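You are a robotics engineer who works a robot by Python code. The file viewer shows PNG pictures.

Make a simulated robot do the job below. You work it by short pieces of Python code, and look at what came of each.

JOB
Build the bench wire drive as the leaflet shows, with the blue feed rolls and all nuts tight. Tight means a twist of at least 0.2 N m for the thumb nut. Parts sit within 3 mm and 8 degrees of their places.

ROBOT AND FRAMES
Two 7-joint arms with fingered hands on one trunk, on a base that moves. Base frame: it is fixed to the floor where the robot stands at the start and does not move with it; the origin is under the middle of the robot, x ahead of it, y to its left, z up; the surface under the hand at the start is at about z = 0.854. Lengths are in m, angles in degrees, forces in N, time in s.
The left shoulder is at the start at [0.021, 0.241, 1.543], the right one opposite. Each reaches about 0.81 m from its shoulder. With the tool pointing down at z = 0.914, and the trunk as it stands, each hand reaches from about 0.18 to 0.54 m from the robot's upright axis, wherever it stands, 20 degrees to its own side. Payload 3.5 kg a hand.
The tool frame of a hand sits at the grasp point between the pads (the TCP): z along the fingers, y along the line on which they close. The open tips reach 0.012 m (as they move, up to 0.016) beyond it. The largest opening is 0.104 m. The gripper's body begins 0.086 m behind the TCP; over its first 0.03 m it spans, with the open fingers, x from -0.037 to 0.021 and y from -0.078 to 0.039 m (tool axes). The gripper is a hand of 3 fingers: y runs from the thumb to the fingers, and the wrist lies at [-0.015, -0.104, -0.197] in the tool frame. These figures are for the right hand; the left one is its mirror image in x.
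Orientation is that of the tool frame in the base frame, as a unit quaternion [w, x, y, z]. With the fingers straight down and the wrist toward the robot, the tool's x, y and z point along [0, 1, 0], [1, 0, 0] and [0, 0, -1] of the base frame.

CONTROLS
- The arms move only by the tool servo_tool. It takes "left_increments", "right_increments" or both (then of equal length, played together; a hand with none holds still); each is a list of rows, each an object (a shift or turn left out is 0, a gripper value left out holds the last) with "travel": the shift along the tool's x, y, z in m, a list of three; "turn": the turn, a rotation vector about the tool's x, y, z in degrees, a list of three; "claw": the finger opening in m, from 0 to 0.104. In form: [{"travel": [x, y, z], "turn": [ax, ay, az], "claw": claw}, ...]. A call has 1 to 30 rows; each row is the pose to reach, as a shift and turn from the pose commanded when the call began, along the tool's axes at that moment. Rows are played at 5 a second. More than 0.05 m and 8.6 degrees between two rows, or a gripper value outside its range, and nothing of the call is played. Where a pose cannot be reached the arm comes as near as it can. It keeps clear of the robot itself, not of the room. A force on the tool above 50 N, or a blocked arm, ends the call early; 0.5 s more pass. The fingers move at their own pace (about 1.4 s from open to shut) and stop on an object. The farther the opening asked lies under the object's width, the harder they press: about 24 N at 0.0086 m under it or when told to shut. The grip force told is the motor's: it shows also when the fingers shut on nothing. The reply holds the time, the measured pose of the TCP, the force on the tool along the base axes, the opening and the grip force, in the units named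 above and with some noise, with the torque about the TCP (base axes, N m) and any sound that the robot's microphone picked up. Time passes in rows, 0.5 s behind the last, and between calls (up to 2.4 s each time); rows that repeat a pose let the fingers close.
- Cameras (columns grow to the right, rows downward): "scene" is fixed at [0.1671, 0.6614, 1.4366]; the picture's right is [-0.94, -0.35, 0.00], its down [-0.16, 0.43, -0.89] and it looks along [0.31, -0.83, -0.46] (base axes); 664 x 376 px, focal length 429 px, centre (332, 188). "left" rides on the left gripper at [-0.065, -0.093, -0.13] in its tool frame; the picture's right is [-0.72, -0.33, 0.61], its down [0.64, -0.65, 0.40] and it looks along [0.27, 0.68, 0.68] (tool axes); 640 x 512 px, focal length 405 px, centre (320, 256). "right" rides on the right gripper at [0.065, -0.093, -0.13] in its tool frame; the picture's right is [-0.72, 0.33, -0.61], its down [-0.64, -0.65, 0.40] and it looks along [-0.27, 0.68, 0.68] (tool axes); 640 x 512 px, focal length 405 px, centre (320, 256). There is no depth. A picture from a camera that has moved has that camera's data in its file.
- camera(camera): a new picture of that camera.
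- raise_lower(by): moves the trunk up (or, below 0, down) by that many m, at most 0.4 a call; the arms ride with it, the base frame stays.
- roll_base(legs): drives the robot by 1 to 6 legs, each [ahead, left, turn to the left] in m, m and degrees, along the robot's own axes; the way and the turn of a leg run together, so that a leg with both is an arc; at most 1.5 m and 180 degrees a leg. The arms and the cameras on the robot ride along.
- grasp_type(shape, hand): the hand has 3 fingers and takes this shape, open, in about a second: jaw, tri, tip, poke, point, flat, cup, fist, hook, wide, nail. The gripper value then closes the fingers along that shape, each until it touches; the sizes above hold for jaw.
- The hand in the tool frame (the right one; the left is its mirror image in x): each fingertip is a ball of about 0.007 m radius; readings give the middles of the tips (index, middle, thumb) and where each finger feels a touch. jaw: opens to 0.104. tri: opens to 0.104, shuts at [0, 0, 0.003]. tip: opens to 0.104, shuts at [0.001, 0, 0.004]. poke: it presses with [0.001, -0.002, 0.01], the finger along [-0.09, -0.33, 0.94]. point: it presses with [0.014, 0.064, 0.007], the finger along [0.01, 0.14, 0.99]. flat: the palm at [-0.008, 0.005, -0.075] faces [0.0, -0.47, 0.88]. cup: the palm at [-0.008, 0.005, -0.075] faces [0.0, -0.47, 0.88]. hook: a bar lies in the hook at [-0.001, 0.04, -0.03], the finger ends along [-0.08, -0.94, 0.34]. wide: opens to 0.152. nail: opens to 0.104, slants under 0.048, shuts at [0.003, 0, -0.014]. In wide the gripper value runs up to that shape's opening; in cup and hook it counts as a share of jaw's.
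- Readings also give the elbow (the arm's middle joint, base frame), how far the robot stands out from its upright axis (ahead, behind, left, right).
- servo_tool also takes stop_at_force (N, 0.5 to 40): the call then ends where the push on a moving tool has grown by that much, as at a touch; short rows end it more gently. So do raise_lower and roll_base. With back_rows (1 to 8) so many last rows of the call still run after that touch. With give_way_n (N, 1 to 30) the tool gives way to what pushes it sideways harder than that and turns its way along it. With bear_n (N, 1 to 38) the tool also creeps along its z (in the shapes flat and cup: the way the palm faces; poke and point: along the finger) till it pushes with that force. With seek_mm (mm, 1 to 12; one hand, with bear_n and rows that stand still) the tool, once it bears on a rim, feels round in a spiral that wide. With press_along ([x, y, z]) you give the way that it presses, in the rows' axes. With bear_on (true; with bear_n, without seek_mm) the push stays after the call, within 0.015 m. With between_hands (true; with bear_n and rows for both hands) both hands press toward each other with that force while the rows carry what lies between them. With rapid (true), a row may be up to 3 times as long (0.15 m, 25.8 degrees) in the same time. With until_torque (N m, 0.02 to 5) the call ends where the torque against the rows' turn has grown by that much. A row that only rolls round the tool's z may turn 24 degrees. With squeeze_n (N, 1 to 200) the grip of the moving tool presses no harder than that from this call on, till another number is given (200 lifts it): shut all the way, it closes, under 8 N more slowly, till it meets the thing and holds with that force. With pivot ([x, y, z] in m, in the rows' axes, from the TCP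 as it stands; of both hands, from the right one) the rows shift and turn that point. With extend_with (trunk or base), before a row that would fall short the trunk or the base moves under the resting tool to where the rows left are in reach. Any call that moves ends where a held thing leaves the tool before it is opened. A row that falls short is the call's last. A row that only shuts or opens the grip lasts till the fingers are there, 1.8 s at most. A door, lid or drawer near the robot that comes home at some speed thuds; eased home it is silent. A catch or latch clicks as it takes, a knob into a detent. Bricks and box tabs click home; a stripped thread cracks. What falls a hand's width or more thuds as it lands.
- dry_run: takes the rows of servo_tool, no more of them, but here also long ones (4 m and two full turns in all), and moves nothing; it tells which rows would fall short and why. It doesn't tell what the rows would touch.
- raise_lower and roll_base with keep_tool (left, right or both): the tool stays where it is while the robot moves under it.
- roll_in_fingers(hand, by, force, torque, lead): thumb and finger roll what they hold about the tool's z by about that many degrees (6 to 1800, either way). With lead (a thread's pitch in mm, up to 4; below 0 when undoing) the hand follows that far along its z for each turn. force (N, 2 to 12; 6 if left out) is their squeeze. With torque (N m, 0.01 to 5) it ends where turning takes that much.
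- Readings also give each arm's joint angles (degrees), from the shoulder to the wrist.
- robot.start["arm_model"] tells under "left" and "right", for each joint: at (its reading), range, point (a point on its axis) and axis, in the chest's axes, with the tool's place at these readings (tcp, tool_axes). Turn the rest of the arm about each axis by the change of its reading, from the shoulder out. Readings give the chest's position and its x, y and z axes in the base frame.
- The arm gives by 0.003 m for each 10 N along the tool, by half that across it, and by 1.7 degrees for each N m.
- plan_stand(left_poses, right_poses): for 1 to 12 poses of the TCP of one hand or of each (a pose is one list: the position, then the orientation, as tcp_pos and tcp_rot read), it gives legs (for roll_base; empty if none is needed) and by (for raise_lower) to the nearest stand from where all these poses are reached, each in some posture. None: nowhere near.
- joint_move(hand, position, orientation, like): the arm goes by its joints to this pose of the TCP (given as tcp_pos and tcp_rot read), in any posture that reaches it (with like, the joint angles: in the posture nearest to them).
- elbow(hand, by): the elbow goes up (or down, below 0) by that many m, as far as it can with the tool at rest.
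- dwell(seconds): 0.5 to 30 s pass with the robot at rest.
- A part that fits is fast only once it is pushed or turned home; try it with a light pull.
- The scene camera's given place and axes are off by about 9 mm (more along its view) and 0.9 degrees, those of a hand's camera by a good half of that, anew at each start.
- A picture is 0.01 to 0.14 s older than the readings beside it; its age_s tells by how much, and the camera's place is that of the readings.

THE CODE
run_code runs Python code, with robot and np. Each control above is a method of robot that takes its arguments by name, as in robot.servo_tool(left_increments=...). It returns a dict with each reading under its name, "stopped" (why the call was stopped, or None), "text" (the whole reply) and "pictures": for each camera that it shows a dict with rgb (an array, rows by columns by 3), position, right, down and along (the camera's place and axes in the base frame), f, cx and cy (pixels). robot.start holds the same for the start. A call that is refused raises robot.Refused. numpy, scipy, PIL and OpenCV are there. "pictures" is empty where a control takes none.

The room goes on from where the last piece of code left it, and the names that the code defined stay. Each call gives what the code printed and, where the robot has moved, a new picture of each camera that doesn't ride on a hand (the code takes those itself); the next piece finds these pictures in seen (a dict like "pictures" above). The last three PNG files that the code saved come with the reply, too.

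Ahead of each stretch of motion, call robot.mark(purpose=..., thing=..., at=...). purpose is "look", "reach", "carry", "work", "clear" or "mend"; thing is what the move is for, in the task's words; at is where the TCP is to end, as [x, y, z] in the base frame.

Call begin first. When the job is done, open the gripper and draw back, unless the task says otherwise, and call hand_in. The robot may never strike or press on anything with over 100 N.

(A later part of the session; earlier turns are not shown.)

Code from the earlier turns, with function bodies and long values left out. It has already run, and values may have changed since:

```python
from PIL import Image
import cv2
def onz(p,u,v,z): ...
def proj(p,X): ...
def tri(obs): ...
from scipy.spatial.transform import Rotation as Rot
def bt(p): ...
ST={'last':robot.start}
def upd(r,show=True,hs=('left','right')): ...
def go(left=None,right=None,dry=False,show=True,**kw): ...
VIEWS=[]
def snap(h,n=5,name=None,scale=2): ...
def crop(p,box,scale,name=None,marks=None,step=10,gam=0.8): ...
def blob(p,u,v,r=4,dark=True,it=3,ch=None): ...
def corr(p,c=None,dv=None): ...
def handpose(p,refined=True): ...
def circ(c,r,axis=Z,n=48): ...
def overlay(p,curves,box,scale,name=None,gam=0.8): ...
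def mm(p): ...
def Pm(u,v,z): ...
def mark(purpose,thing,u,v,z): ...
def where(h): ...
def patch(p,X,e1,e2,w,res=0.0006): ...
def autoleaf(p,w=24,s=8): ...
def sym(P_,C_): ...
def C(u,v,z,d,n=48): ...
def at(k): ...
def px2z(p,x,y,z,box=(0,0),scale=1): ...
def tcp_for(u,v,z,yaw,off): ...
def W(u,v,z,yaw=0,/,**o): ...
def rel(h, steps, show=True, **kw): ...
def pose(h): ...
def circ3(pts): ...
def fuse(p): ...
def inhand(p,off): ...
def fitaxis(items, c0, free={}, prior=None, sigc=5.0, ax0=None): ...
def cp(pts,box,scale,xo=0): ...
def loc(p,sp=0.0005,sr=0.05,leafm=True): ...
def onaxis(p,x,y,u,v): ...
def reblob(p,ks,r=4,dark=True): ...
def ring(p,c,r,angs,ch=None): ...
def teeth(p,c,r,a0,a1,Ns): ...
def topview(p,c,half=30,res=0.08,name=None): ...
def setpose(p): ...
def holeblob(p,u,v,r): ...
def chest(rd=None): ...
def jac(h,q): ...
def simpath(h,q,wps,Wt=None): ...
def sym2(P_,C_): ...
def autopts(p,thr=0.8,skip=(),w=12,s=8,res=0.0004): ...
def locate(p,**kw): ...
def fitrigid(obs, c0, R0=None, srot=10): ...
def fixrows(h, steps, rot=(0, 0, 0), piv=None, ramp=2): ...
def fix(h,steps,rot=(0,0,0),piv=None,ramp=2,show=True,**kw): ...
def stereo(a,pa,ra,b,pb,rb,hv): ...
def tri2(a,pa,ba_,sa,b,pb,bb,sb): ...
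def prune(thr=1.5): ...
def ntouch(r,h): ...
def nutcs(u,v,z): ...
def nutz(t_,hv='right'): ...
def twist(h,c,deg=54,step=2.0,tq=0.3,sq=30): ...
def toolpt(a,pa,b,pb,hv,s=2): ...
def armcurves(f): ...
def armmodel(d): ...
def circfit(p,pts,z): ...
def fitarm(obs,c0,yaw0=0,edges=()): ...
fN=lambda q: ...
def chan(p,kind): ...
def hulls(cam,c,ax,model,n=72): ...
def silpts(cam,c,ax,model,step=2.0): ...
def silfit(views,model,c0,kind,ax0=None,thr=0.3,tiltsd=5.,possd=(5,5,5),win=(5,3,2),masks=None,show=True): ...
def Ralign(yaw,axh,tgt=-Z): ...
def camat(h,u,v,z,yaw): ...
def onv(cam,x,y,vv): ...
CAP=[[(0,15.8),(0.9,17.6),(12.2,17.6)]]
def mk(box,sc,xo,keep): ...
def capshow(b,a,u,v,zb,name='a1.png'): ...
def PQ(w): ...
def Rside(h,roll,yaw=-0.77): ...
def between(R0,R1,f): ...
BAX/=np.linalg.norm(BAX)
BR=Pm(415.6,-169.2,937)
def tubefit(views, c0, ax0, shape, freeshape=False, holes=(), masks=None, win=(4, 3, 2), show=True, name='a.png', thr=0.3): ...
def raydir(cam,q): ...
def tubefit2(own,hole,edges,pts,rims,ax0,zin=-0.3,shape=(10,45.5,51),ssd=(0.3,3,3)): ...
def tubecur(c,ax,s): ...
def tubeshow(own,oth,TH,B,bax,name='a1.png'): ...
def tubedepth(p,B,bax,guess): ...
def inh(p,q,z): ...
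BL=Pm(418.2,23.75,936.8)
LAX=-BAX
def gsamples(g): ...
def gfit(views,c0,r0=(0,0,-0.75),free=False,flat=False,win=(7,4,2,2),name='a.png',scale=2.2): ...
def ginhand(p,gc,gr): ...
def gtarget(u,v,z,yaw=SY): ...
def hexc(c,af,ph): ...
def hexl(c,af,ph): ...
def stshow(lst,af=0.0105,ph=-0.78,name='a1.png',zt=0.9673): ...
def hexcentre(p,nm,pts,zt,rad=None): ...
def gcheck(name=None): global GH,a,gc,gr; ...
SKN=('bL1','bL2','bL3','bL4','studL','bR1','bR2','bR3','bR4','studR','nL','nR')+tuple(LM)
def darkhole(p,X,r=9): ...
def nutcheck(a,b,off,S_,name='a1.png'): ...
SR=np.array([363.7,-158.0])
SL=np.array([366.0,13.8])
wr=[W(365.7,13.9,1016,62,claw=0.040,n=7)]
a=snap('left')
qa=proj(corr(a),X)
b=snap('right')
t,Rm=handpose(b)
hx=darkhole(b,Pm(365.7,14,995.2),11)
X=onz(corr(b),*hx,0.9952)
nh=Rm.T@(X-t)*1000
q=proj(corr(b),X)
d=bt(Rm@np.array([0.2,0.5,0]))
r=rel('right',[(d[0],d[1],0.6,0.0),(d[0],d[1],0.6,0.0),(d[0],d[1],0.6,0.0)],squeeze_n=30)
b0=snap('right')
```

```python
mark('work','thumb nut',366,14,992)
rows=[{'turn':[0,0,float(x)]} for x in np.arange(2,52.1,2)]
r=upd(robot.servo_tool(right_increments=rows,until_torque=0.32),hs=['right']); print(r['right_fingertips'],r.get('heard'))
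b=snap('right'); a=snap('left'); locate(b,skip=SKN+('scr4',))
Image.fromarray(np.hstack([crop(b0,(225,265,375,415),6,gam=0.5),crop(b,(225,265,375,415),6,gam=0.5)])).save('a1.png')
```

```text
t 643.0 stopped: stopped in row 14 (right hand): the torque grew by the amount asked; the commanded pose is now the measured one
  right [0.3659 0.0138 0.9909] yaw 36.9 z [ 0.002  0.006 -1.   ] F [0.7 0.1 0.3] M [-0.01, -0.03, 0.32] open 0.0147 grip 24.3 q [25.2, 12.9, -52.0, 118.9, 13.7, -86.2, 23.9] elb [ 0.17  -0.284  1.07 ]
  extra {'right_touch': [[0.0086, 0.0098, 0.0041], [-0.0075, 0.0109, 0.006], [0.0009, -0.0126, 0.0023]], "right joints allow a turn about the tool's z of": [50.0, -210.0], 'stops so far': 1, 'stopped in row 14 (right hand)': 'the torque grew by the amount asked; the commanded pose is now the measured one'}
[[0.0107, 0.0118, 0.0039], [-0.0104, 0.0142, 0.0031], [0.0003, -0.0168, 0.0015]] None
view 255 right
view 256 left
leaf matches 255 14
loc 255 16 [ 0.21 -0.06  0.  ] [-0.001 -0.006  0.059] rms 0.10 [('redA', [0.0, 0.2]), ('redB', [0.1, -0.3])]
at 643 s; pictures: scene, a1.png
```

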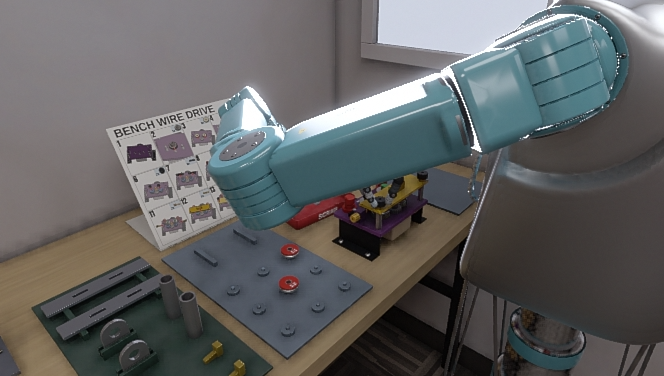

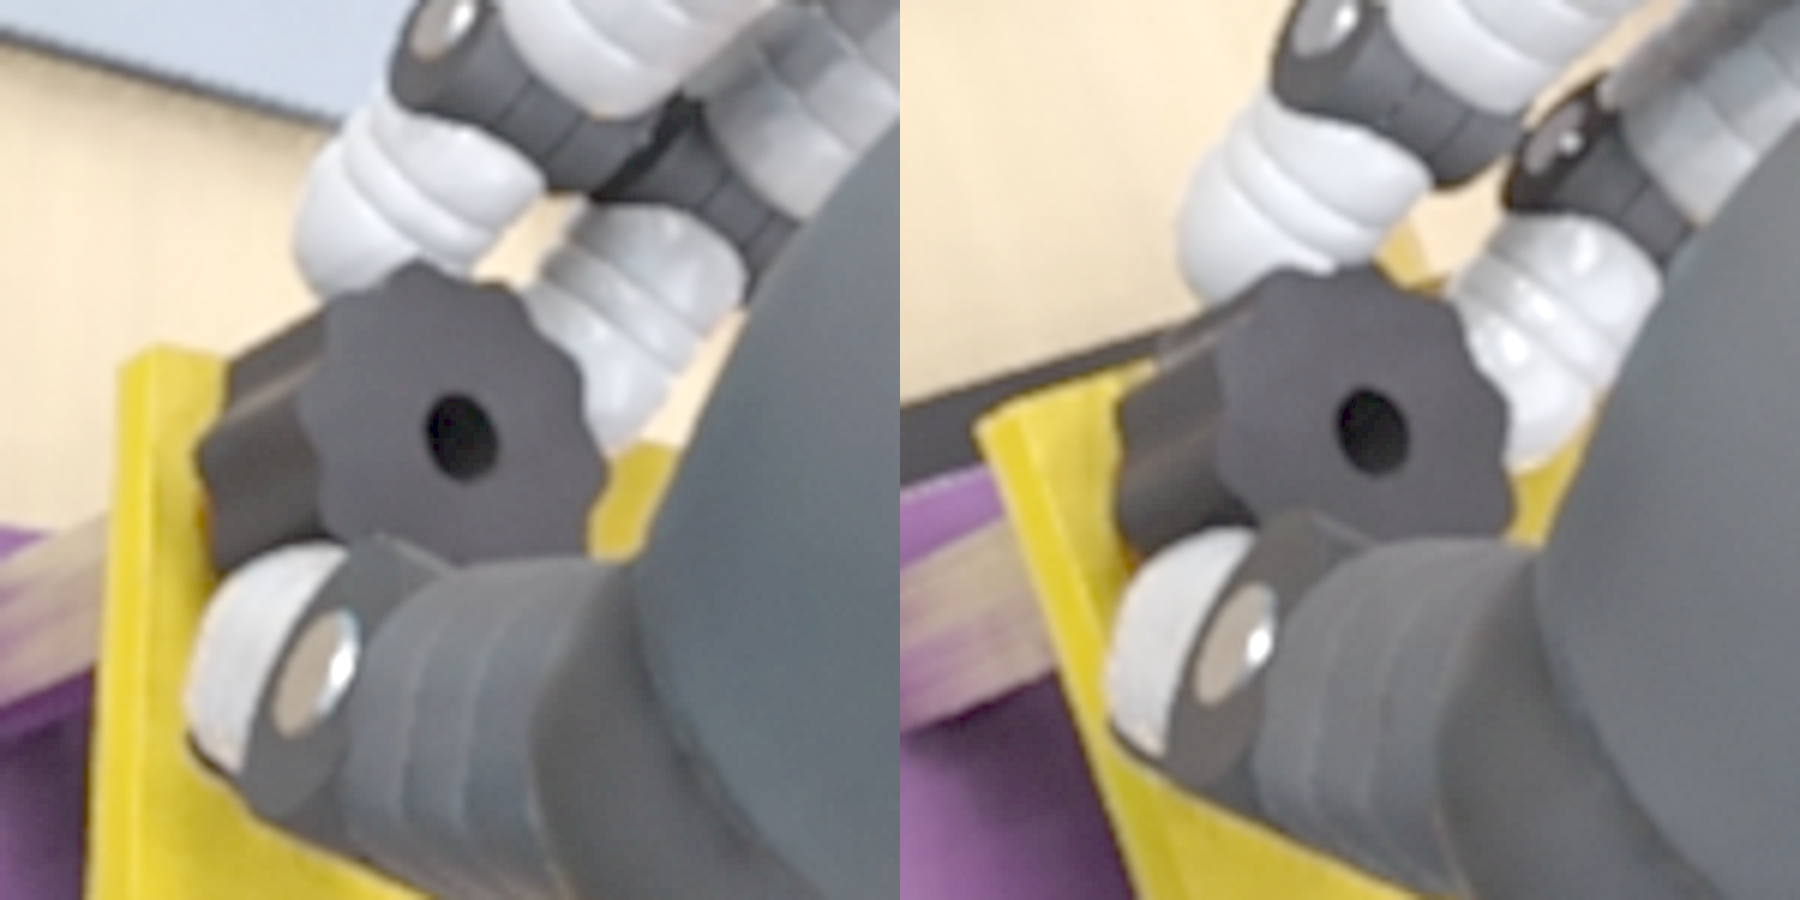

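```python
mark('clear','thumb nut',385,-170,1085)
r=rel('right',[(0,0,0,0.040),(0,0,0,0.040),(0,0,12),(0,0,32)])
wr=[W(372,-40,1060,38,claw=0.07),W(390,-165,1085,35)]
wl=[W(430,130,1075,-70,claw=0.07,n=7)]
for o in simpath('right',ST['last']['right_joint angles'],wr): print(o[0].tolist(),o[1].tolist())
go(left=wl,right=wr,dry=True)
```

```text
t 645.2 stopped: None
  right [0.3652 0.0128 1.0245] yaw 36.3 z [-0.     0.006 -1.   ] F [-0.5  0.5  0.2] M [0.01, 0.01, 0.04] open 0.0409 grip 0.1 q [29.3, 12.2, -52.0, 122.1, 16.1, -92.0, 26.5] elb [ 0.189 -0.281  1.083]
  extra {"right joints allow a turn about the tool's z of": [50.0, -220.0], 'stops so far': 1}
[31.4, 19.2, -43.6, 129.4, 26.9, -96.5, 23.0] [196.5, -319.4, 1094.3]
[26.3, 37.0, -23.5, 133.8, 45.5, -92.5, 15.8] [162.3, -411.7, 1123.5]
7 every row is in reach
left fingertips at the last pose, as now bent (base frame): [[0.438, -0.046, 1.071], [0.456, -0.046, 1.071], [0.447, -0.011, 1.072]]
right fingertips at the last pose, as now bent (base frame): [[0.332, -0.275, 1.081], [0.337, -0.292, 1.081], [0.281, -0.298, 1.082]]
at 645 s; pictures: scene
```

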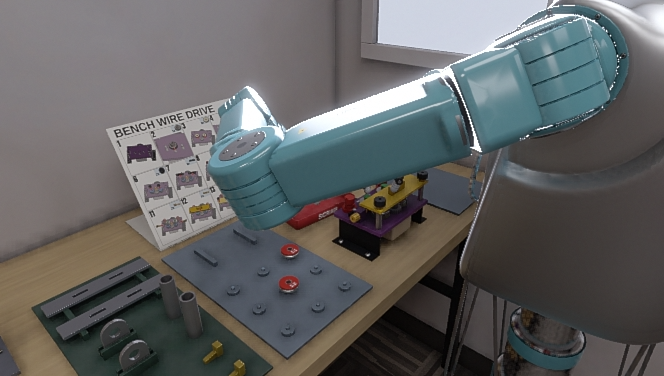

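```python
mark('clear','bench wire drive',395,-155,1110)
wr=[W(375,-40,1075,38,claw=0.07),W(395,-155,1110,35)]
wl=[W(430,120,1105,-62,claw=0.07,n=7)]
r=go(left=wl,right=wr); print(r['stands out'])
a=snap('left'); b=snap('right'); locate(a,skip=SKN+('oh1','oh2')); locate(b,skip=SKN+('oh1','oh2','scr4'))
Image.fromarray(crop(a,(240,60,600,460),3,gam=0.65)).save('a1.png'); Image.fromarray(crop(b,(20,110,400,512),3,gam=0.65)).save('a2.png')
```

```text
t 647.1 stopped: None
  left [0.4295 0.1194 1.1055] yaw -61.7 z [ 0.  0. -1.] F [ 0.1  0.4 -0.2] M [0.01, 0.01, 0.0] open 0.0725 grip 0.2 q [67.4, 47.8, -66.2, 114.9, 76.5, -64.0, 0.2] elb [0.239 0.444 1.258]
  right [ 0.3957 -0.1546  1.1103] yaw 35.0 z [ 0.002 -0.001 -1.   ] F [ 0.5  0.9 -1. ] M [-0.01, 0.04, 0.02] open 0.0677 grip 0.2 q [31.3, 32.9, -23.4, 133.3, 46.1, -98.5, 16.8] elb [ 0.186 -0.395  1.126]
  extra {"left joints allow a turn about the tool's z of": [170.0, -160.0], "right joints allow a turn about the tool's z of": [40.0, -210.0], 'stops so far': 1}
[0.479, 0.24, 0.517, 0.467]
view 257 left
view 258 right
leaf matches 257 9
loc 257 14 [ 0.04  0.19 -0.21] [-0.016  0.006  0.029] rms 0.18 [('pivL', [-0.0, -0.1]), ('pivR', [0.2, 0.6]), ('redA', [-0.2, -0.0]), ('scr3', [0.3, 0.1]), ('scr4', [0.4, -0.0])]
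leaf matches 258 56
loc 258 60 [-0.42  0.54 -0.19] [ 0.003 -0.114  0.06 ] rms 0.08 [('pivL', [0.1, 0.4]), ('pivR', [-0.2, 0.1]), ('redA', [0.0, 0.1]), ('redB', [0.1, -0.1])]
at 647 s; pictures: scene, a1.png, a2.png
```

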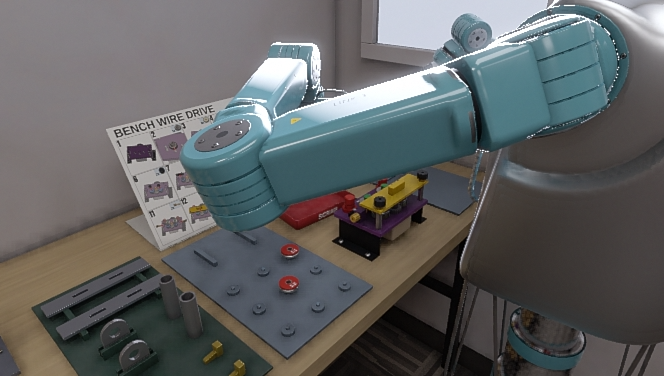

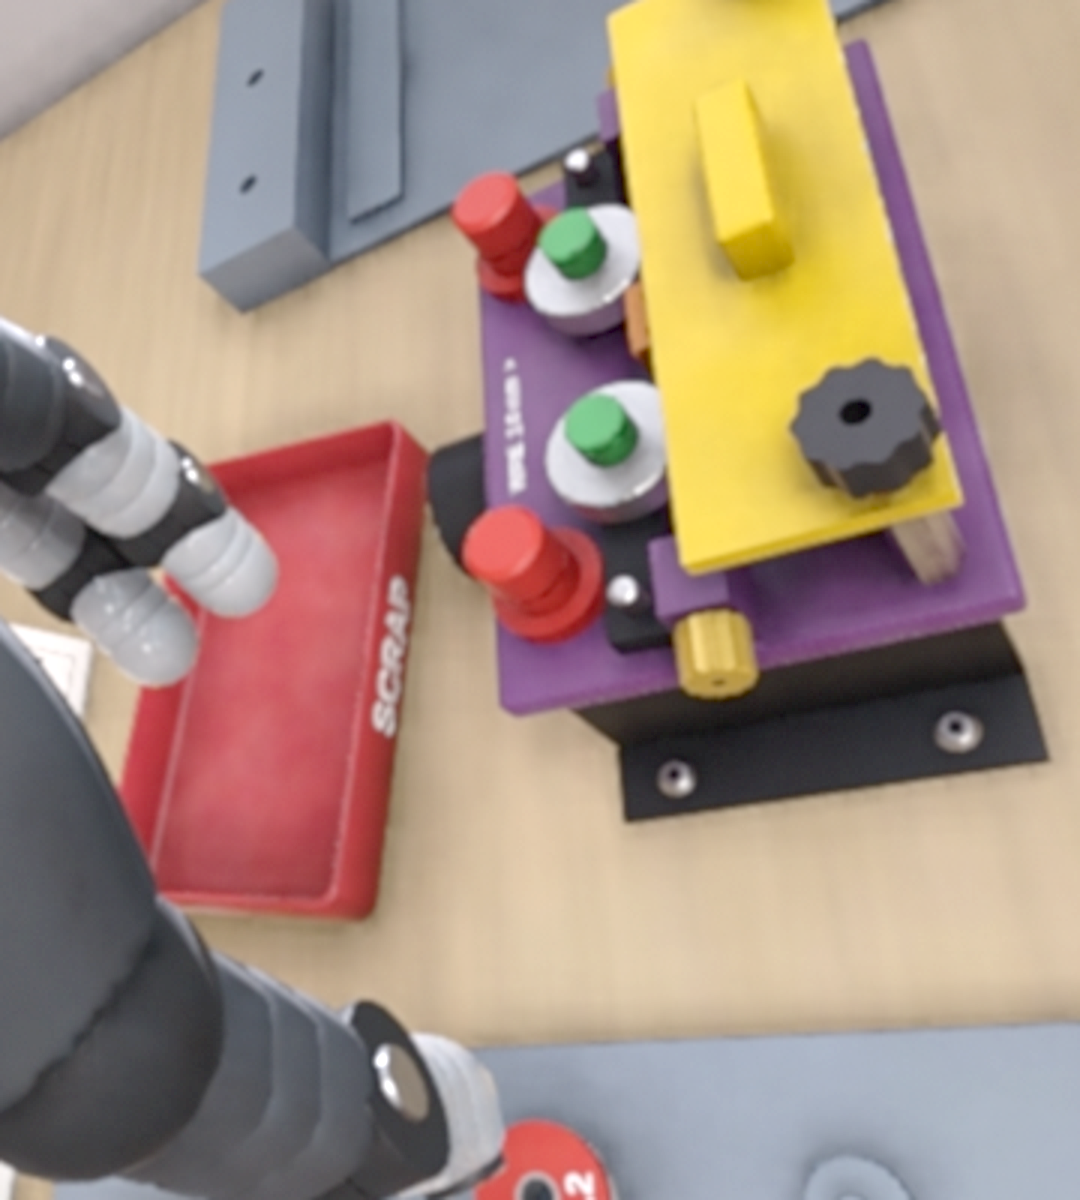

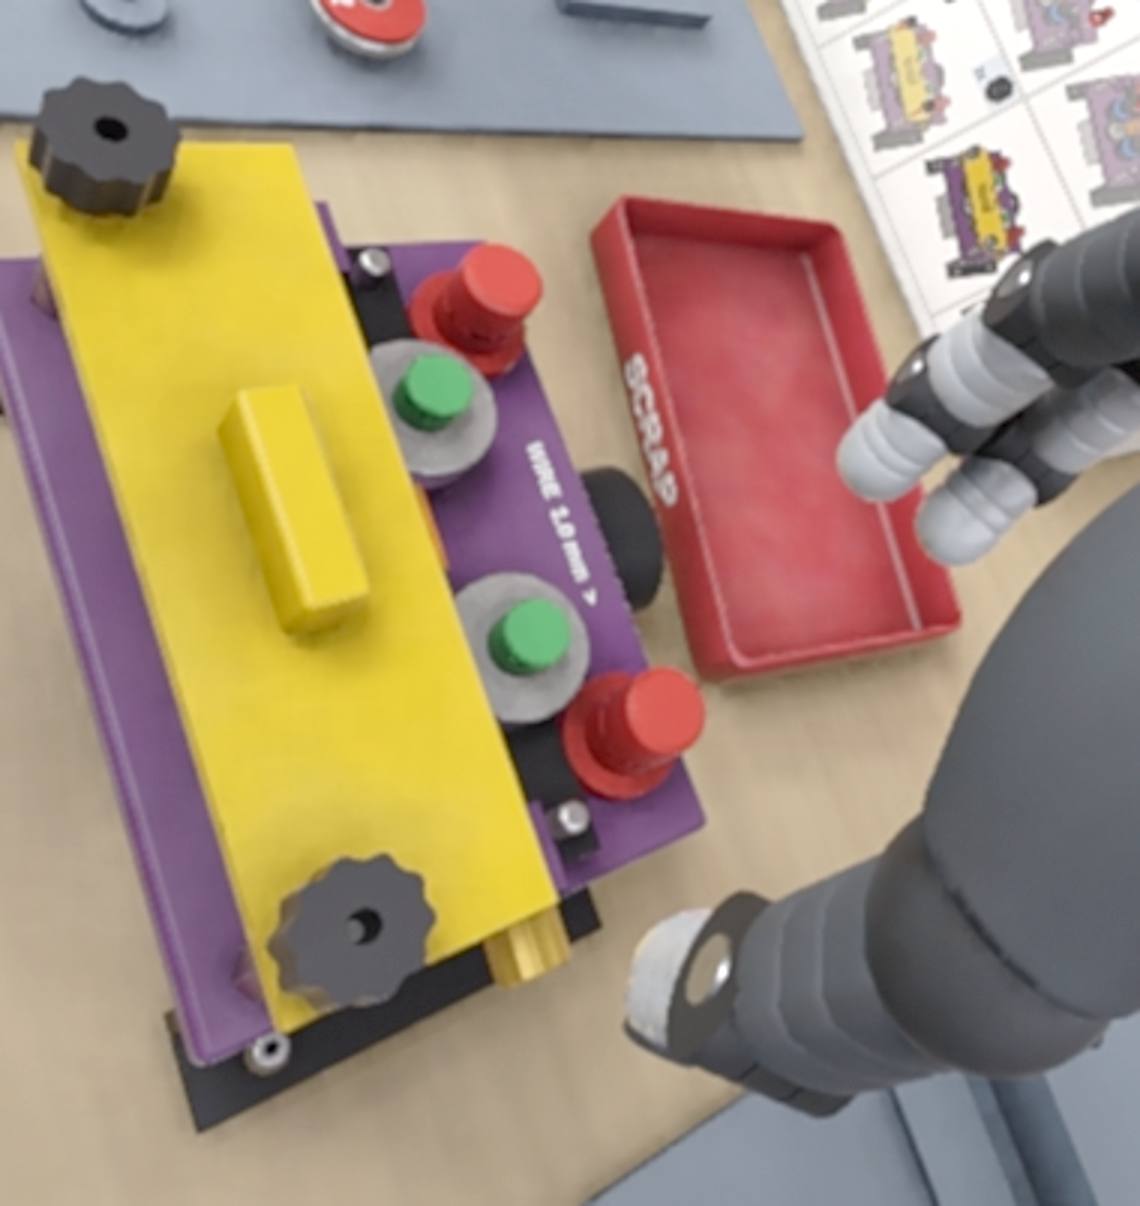

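```python
for nm,c0 in (('capL',(436.5,-37.3,955.5)),('capR',(436.7,-108.3,955.5))):
    print(nm,end=' '); silfit([a,b],CAP,c0,'green',tiltsd=3.)
for nm,S_ in (('nutL',SL),('nutR',SR)):
    X0=Pm(*S_,995.2); X,e=tri([(corr(a),*darkhole(a,X0,6)),(corr(b),*darkhole(b,X0,8))]); print(nm,mm(X),e)
print('left tube',end=' '); tubedepth(a,BL,LAX,(240+718/3,60+682/3))
def rect(c,yaw):
    Rz=Rot.from_rotvec([0,0,np.radians(yaw)]).as_matrix(); Q=[(-12,y,0) for y in np.linspace(-98,98,50)]+[(45.8,y,0) for y in np.linspace(-98,98,50)]+[(x,s*98,0) for x in np.linspace(-12,45.8,15) for s in (-1,1)]
    return np.array([Pm(*(np.array(c)+Rz@np.array(q))) for q in Q])
cur=[(rect((364.8,-72.05,973.3),-0.78),2),(circ(BL+BAX*0.0158,0.0088,BAX,40),0),(circ(BR-BAX*0.0158,0.0088,BAX,40),0),(C(465.4,-7.3,956.7,23.5),1),(C(463.7,-139.2,956.7,23.5),1)]
Image.fromarray(np.hstack([overlay(a,cur,(380,20,600,320),4,gam=0.65),overlay(b,cur,(20,130,270,480),1200/350,gam=0.65)[:1200]])).save('a1.png')
```

```text
capL top [435.3  -37.02 956.93] end [435.83 -37.01 944.74] axis [ 0.043  0.001 -0.999] sd [0.19 0.21 0.25 1.84 1.81] grow [-0.54  0.17] n [33, 36] med res 0.34
capR top [ 436.66 -108.48  957.36] end [ 436.58 -108.52  945.16] axis [-0.007 -0.003 -1.   ] sd [0.22 0.17 0.25 2.06 1.47] grow [-0.39 -0.1 ] n [34, 42] med res 0.29
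nutL [365.9  14.1 995.5] [array([-0.1,  0. ]), array([-0.1, -0. ])]
nutR [ 363.9 -157.5  995.8] [array([-0.6,  0.1]), array([-0.9,  0.3])]
left tube hole px [480.2 295.8] top at -23.09 miss [-0.11  0.   -0.03]
at 647 s; pictures: a.png, a1.png
```

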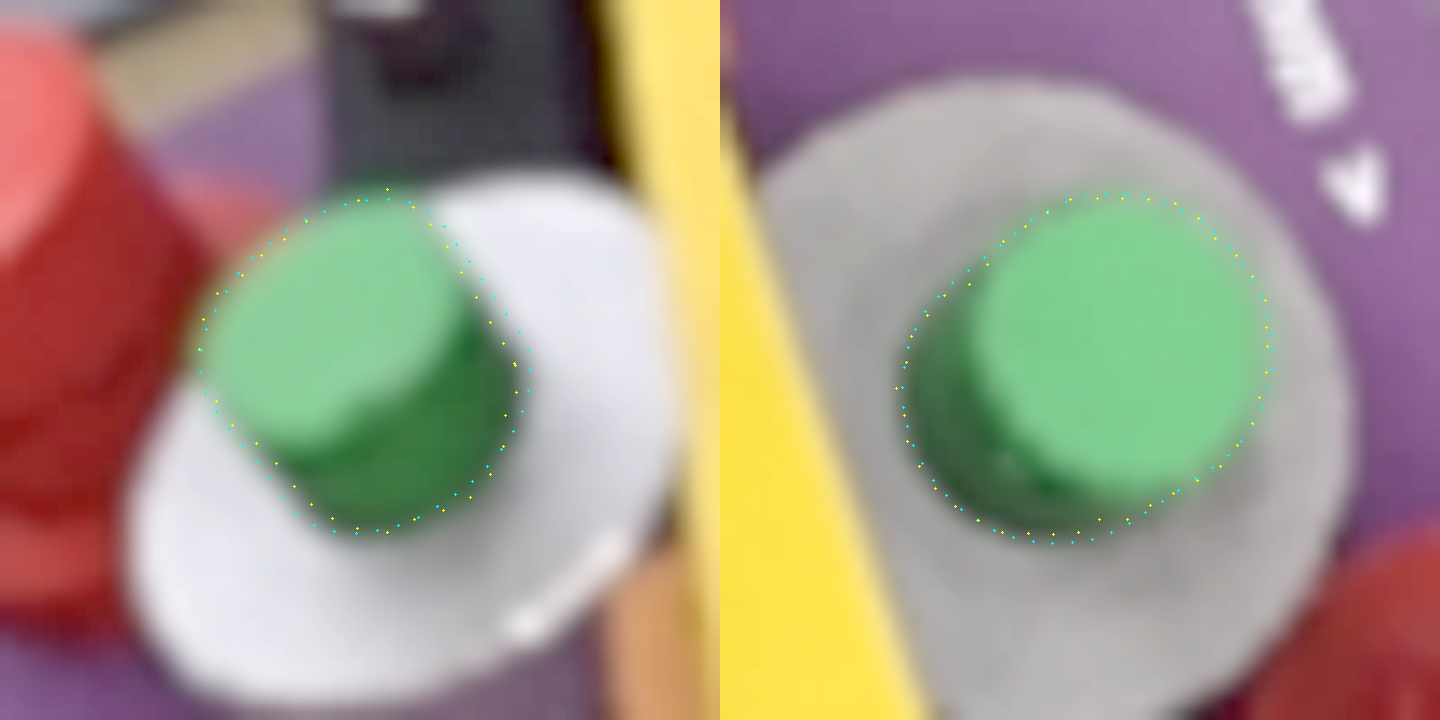

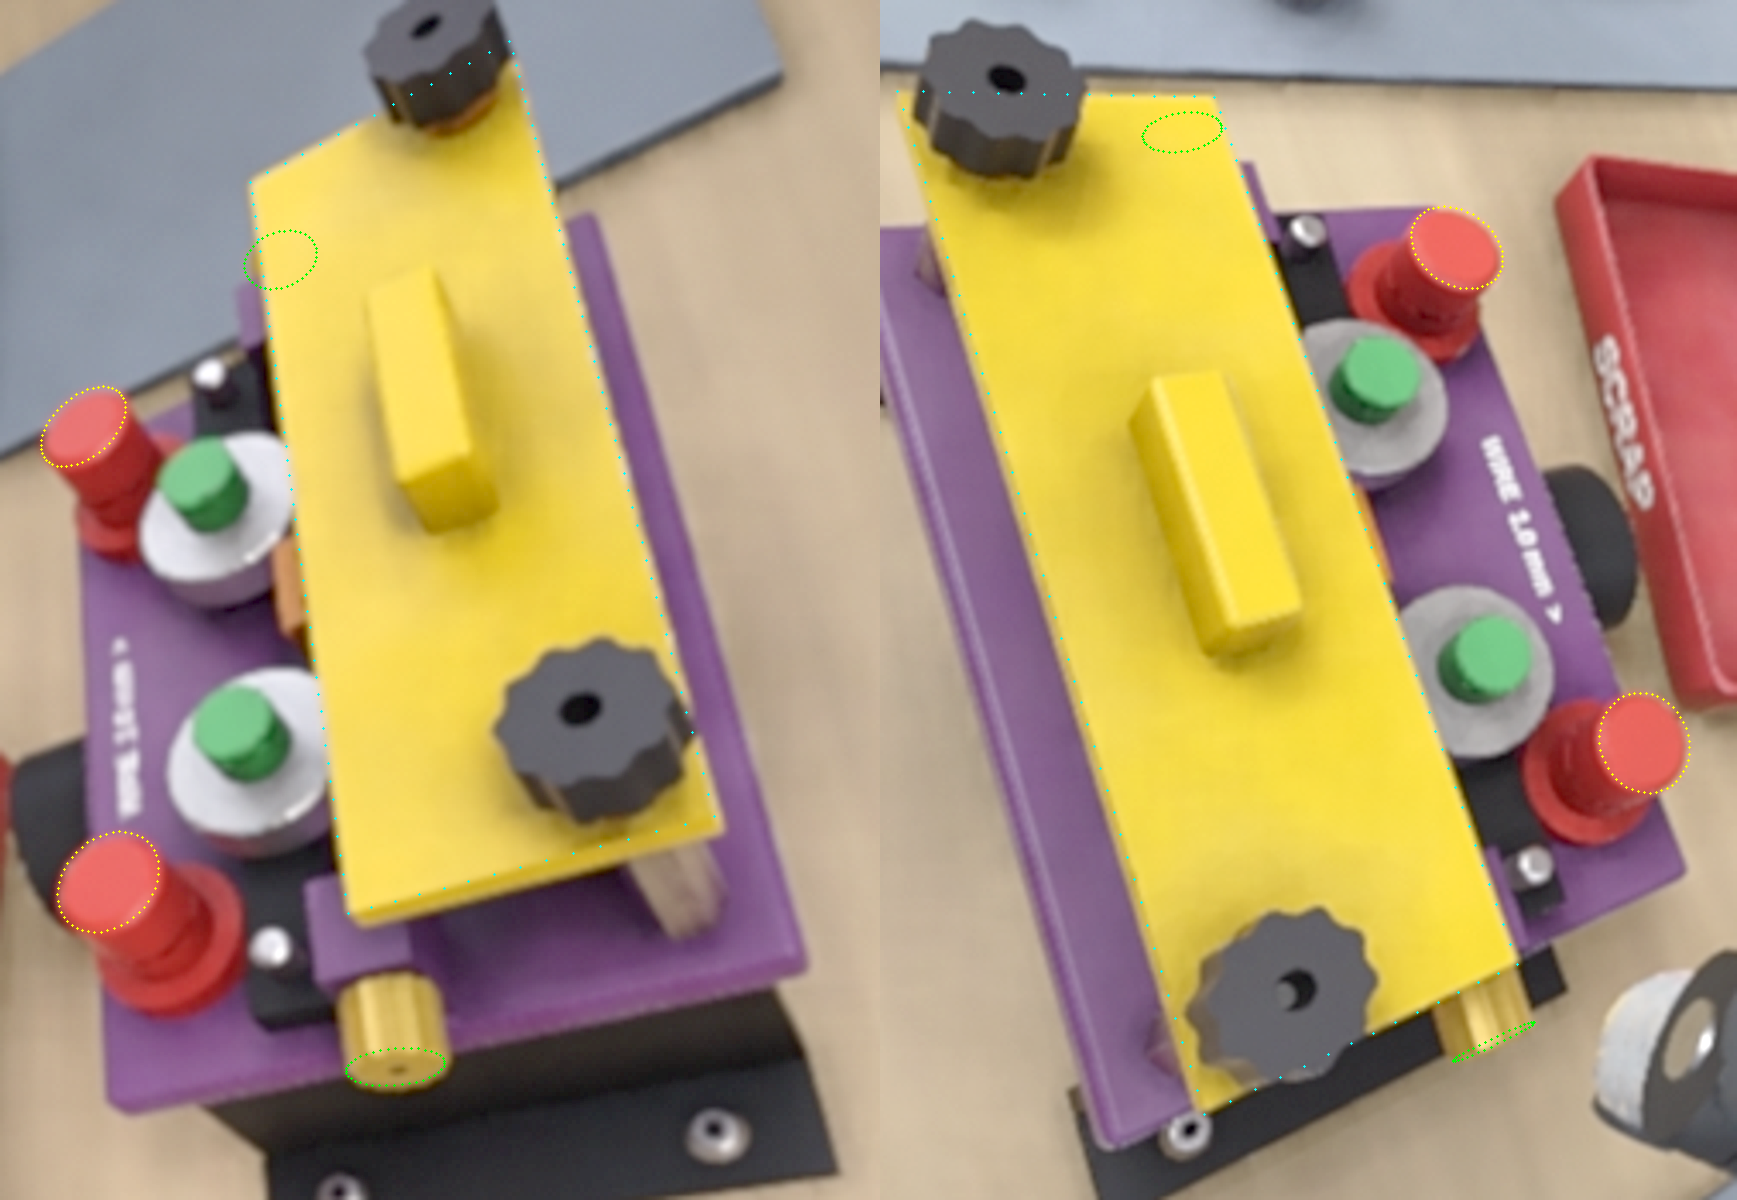

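```python
h_=blob(a,479.5,287.5,r=2.5); cam=corr(a); d=raydir(cam,h_); k=np.linalg.lstsq(np.c_[d,-LAX],BL-cam['position'],rcond=None)[0]; print('left tube end',np.round(h_,1),round(k[1]*1000,1))
print('capR',end=' '); silfit([VIEWS[i] for i in (188,184,187,191)],CAP,(436.7,-108.3,956.5),'green',tiltsd=2.)
print('capL',end=' '); silfit([VIEWS[i] for i in (188,216,210,212)],CAP,(435.6,-37.1,956.5),'green',tiltsd=2.)
ims=[]
for vid,(u,v) in ((187,(436.7,-108.3)),(210,(435.7,-37.1)),(182,(436.7,-108.3)),(184,(436.7,-108.3))):
    p=VIEWS[vid]; cam=corr(p); X=Pm(u,v,948); q=proj(cam,X); hw=int(405*0.022/((X-cam['position'])@cam['along'])) if vid<182 or vid>184 else 30
    box=(int(q[0])-hw,int(q[1])-hw,int(q[0])+hw,int(q[1])+hw) if vid not in(182,184) else (414,51,478,115)
    im=cv2.resize(overlay(p,[(C(u,v,943.2,39.6),2),(C(u,v,944.3,17.6),1),(C(u,v,955.6,17.6),1)],box,700/(box[2]-box[0]),gam=0.55),(700,700)); cv2.putText(im,str(vid),(5,25),0,0.8,(255,255,0),2); ims.append(im)
Image.fromarray(np.vstack([np.hstack(ims[:2]),np.hstack(ims[2:])])).save('a1.png')
```

```text
left tube end [479.7 287.7] -16.6
capR top [ 436.8  -109.03  956.2 ] end [ 437.13 -108.65  944.01] axis [ 0.027  0.031 -0.999] sd [0.09 0.13 0.05 0.74 1.09] grow [0.42 0.19 0.26 0.43] n [45, 44, 48, 56] med res 0.31
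capL top [434.98 -36.61 956.43] end [436.1  -37.06 944.29] axis [ 0.092 -0.036 -0.995] sd [0.11 0.12 0.06 0.86 0.91] grow [ 0.01  0.39  0.12 -0.05] n [48, 46, 32, 41] med res 0.31
at 647 s; pictures: a1.png
```

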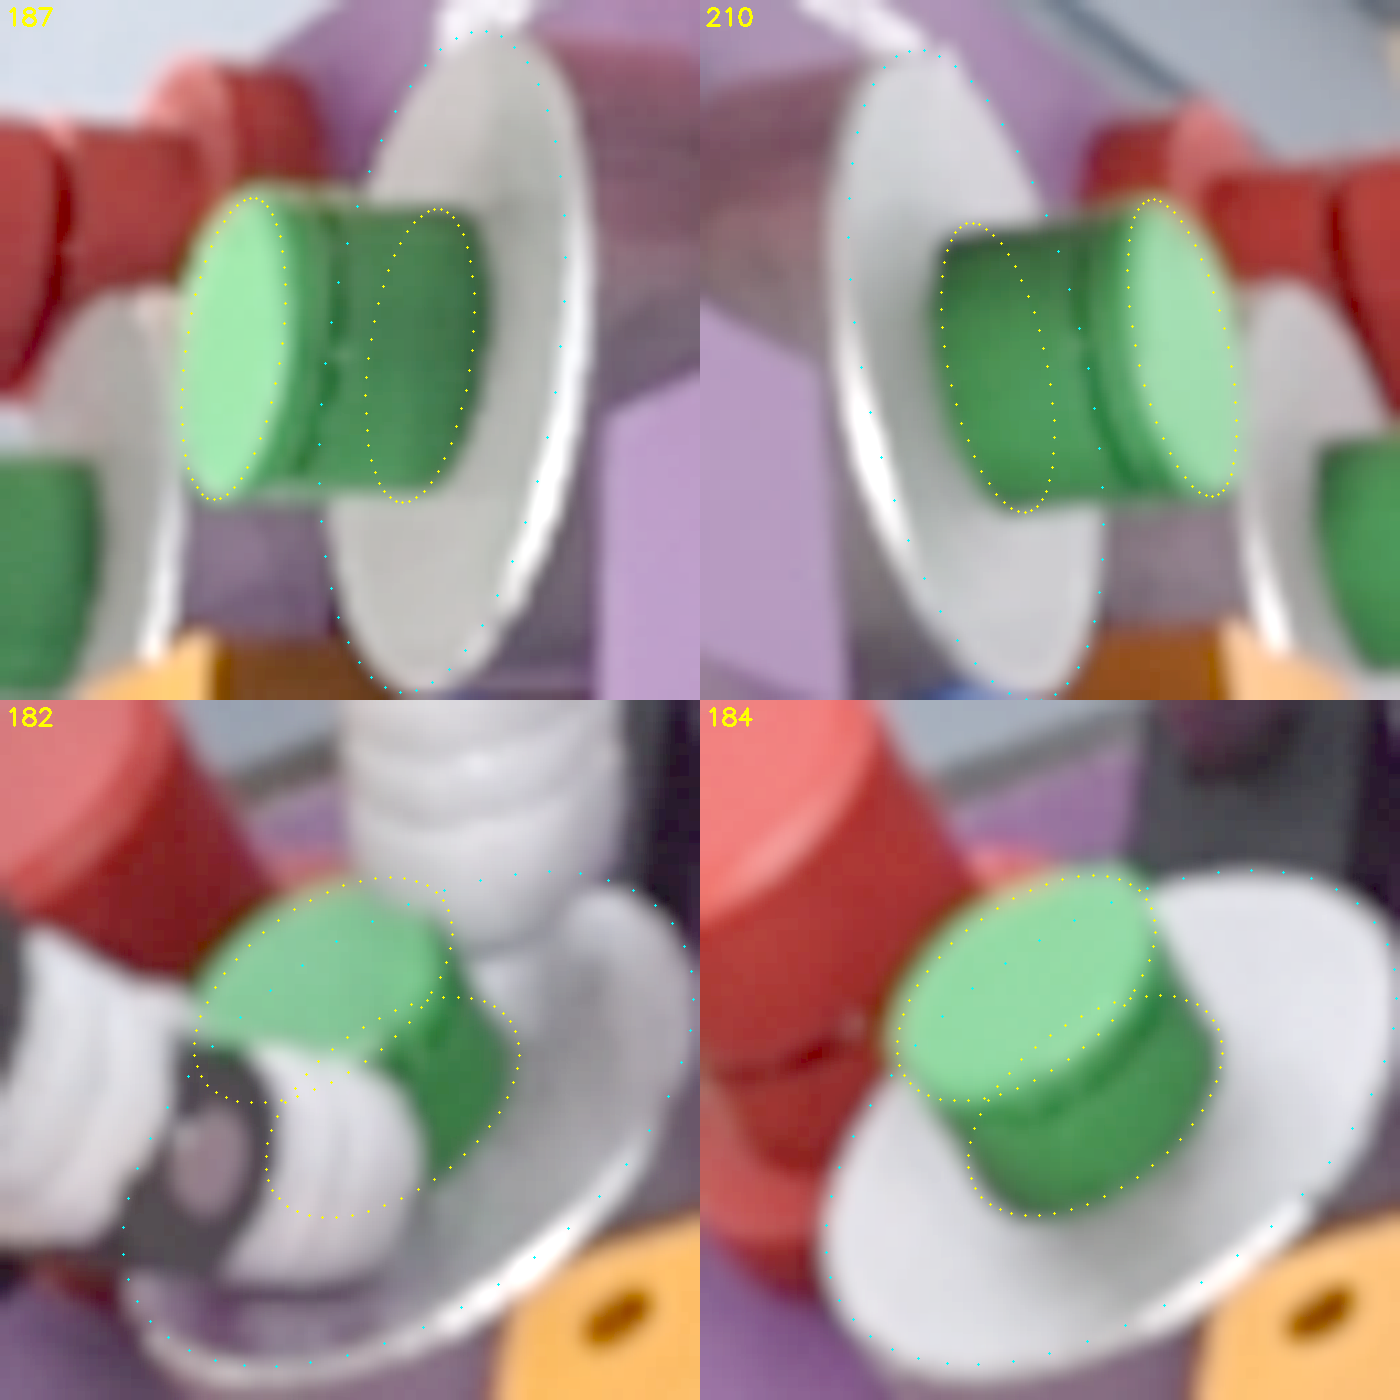

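Request:
hand_in()

```text
Handed in.
```

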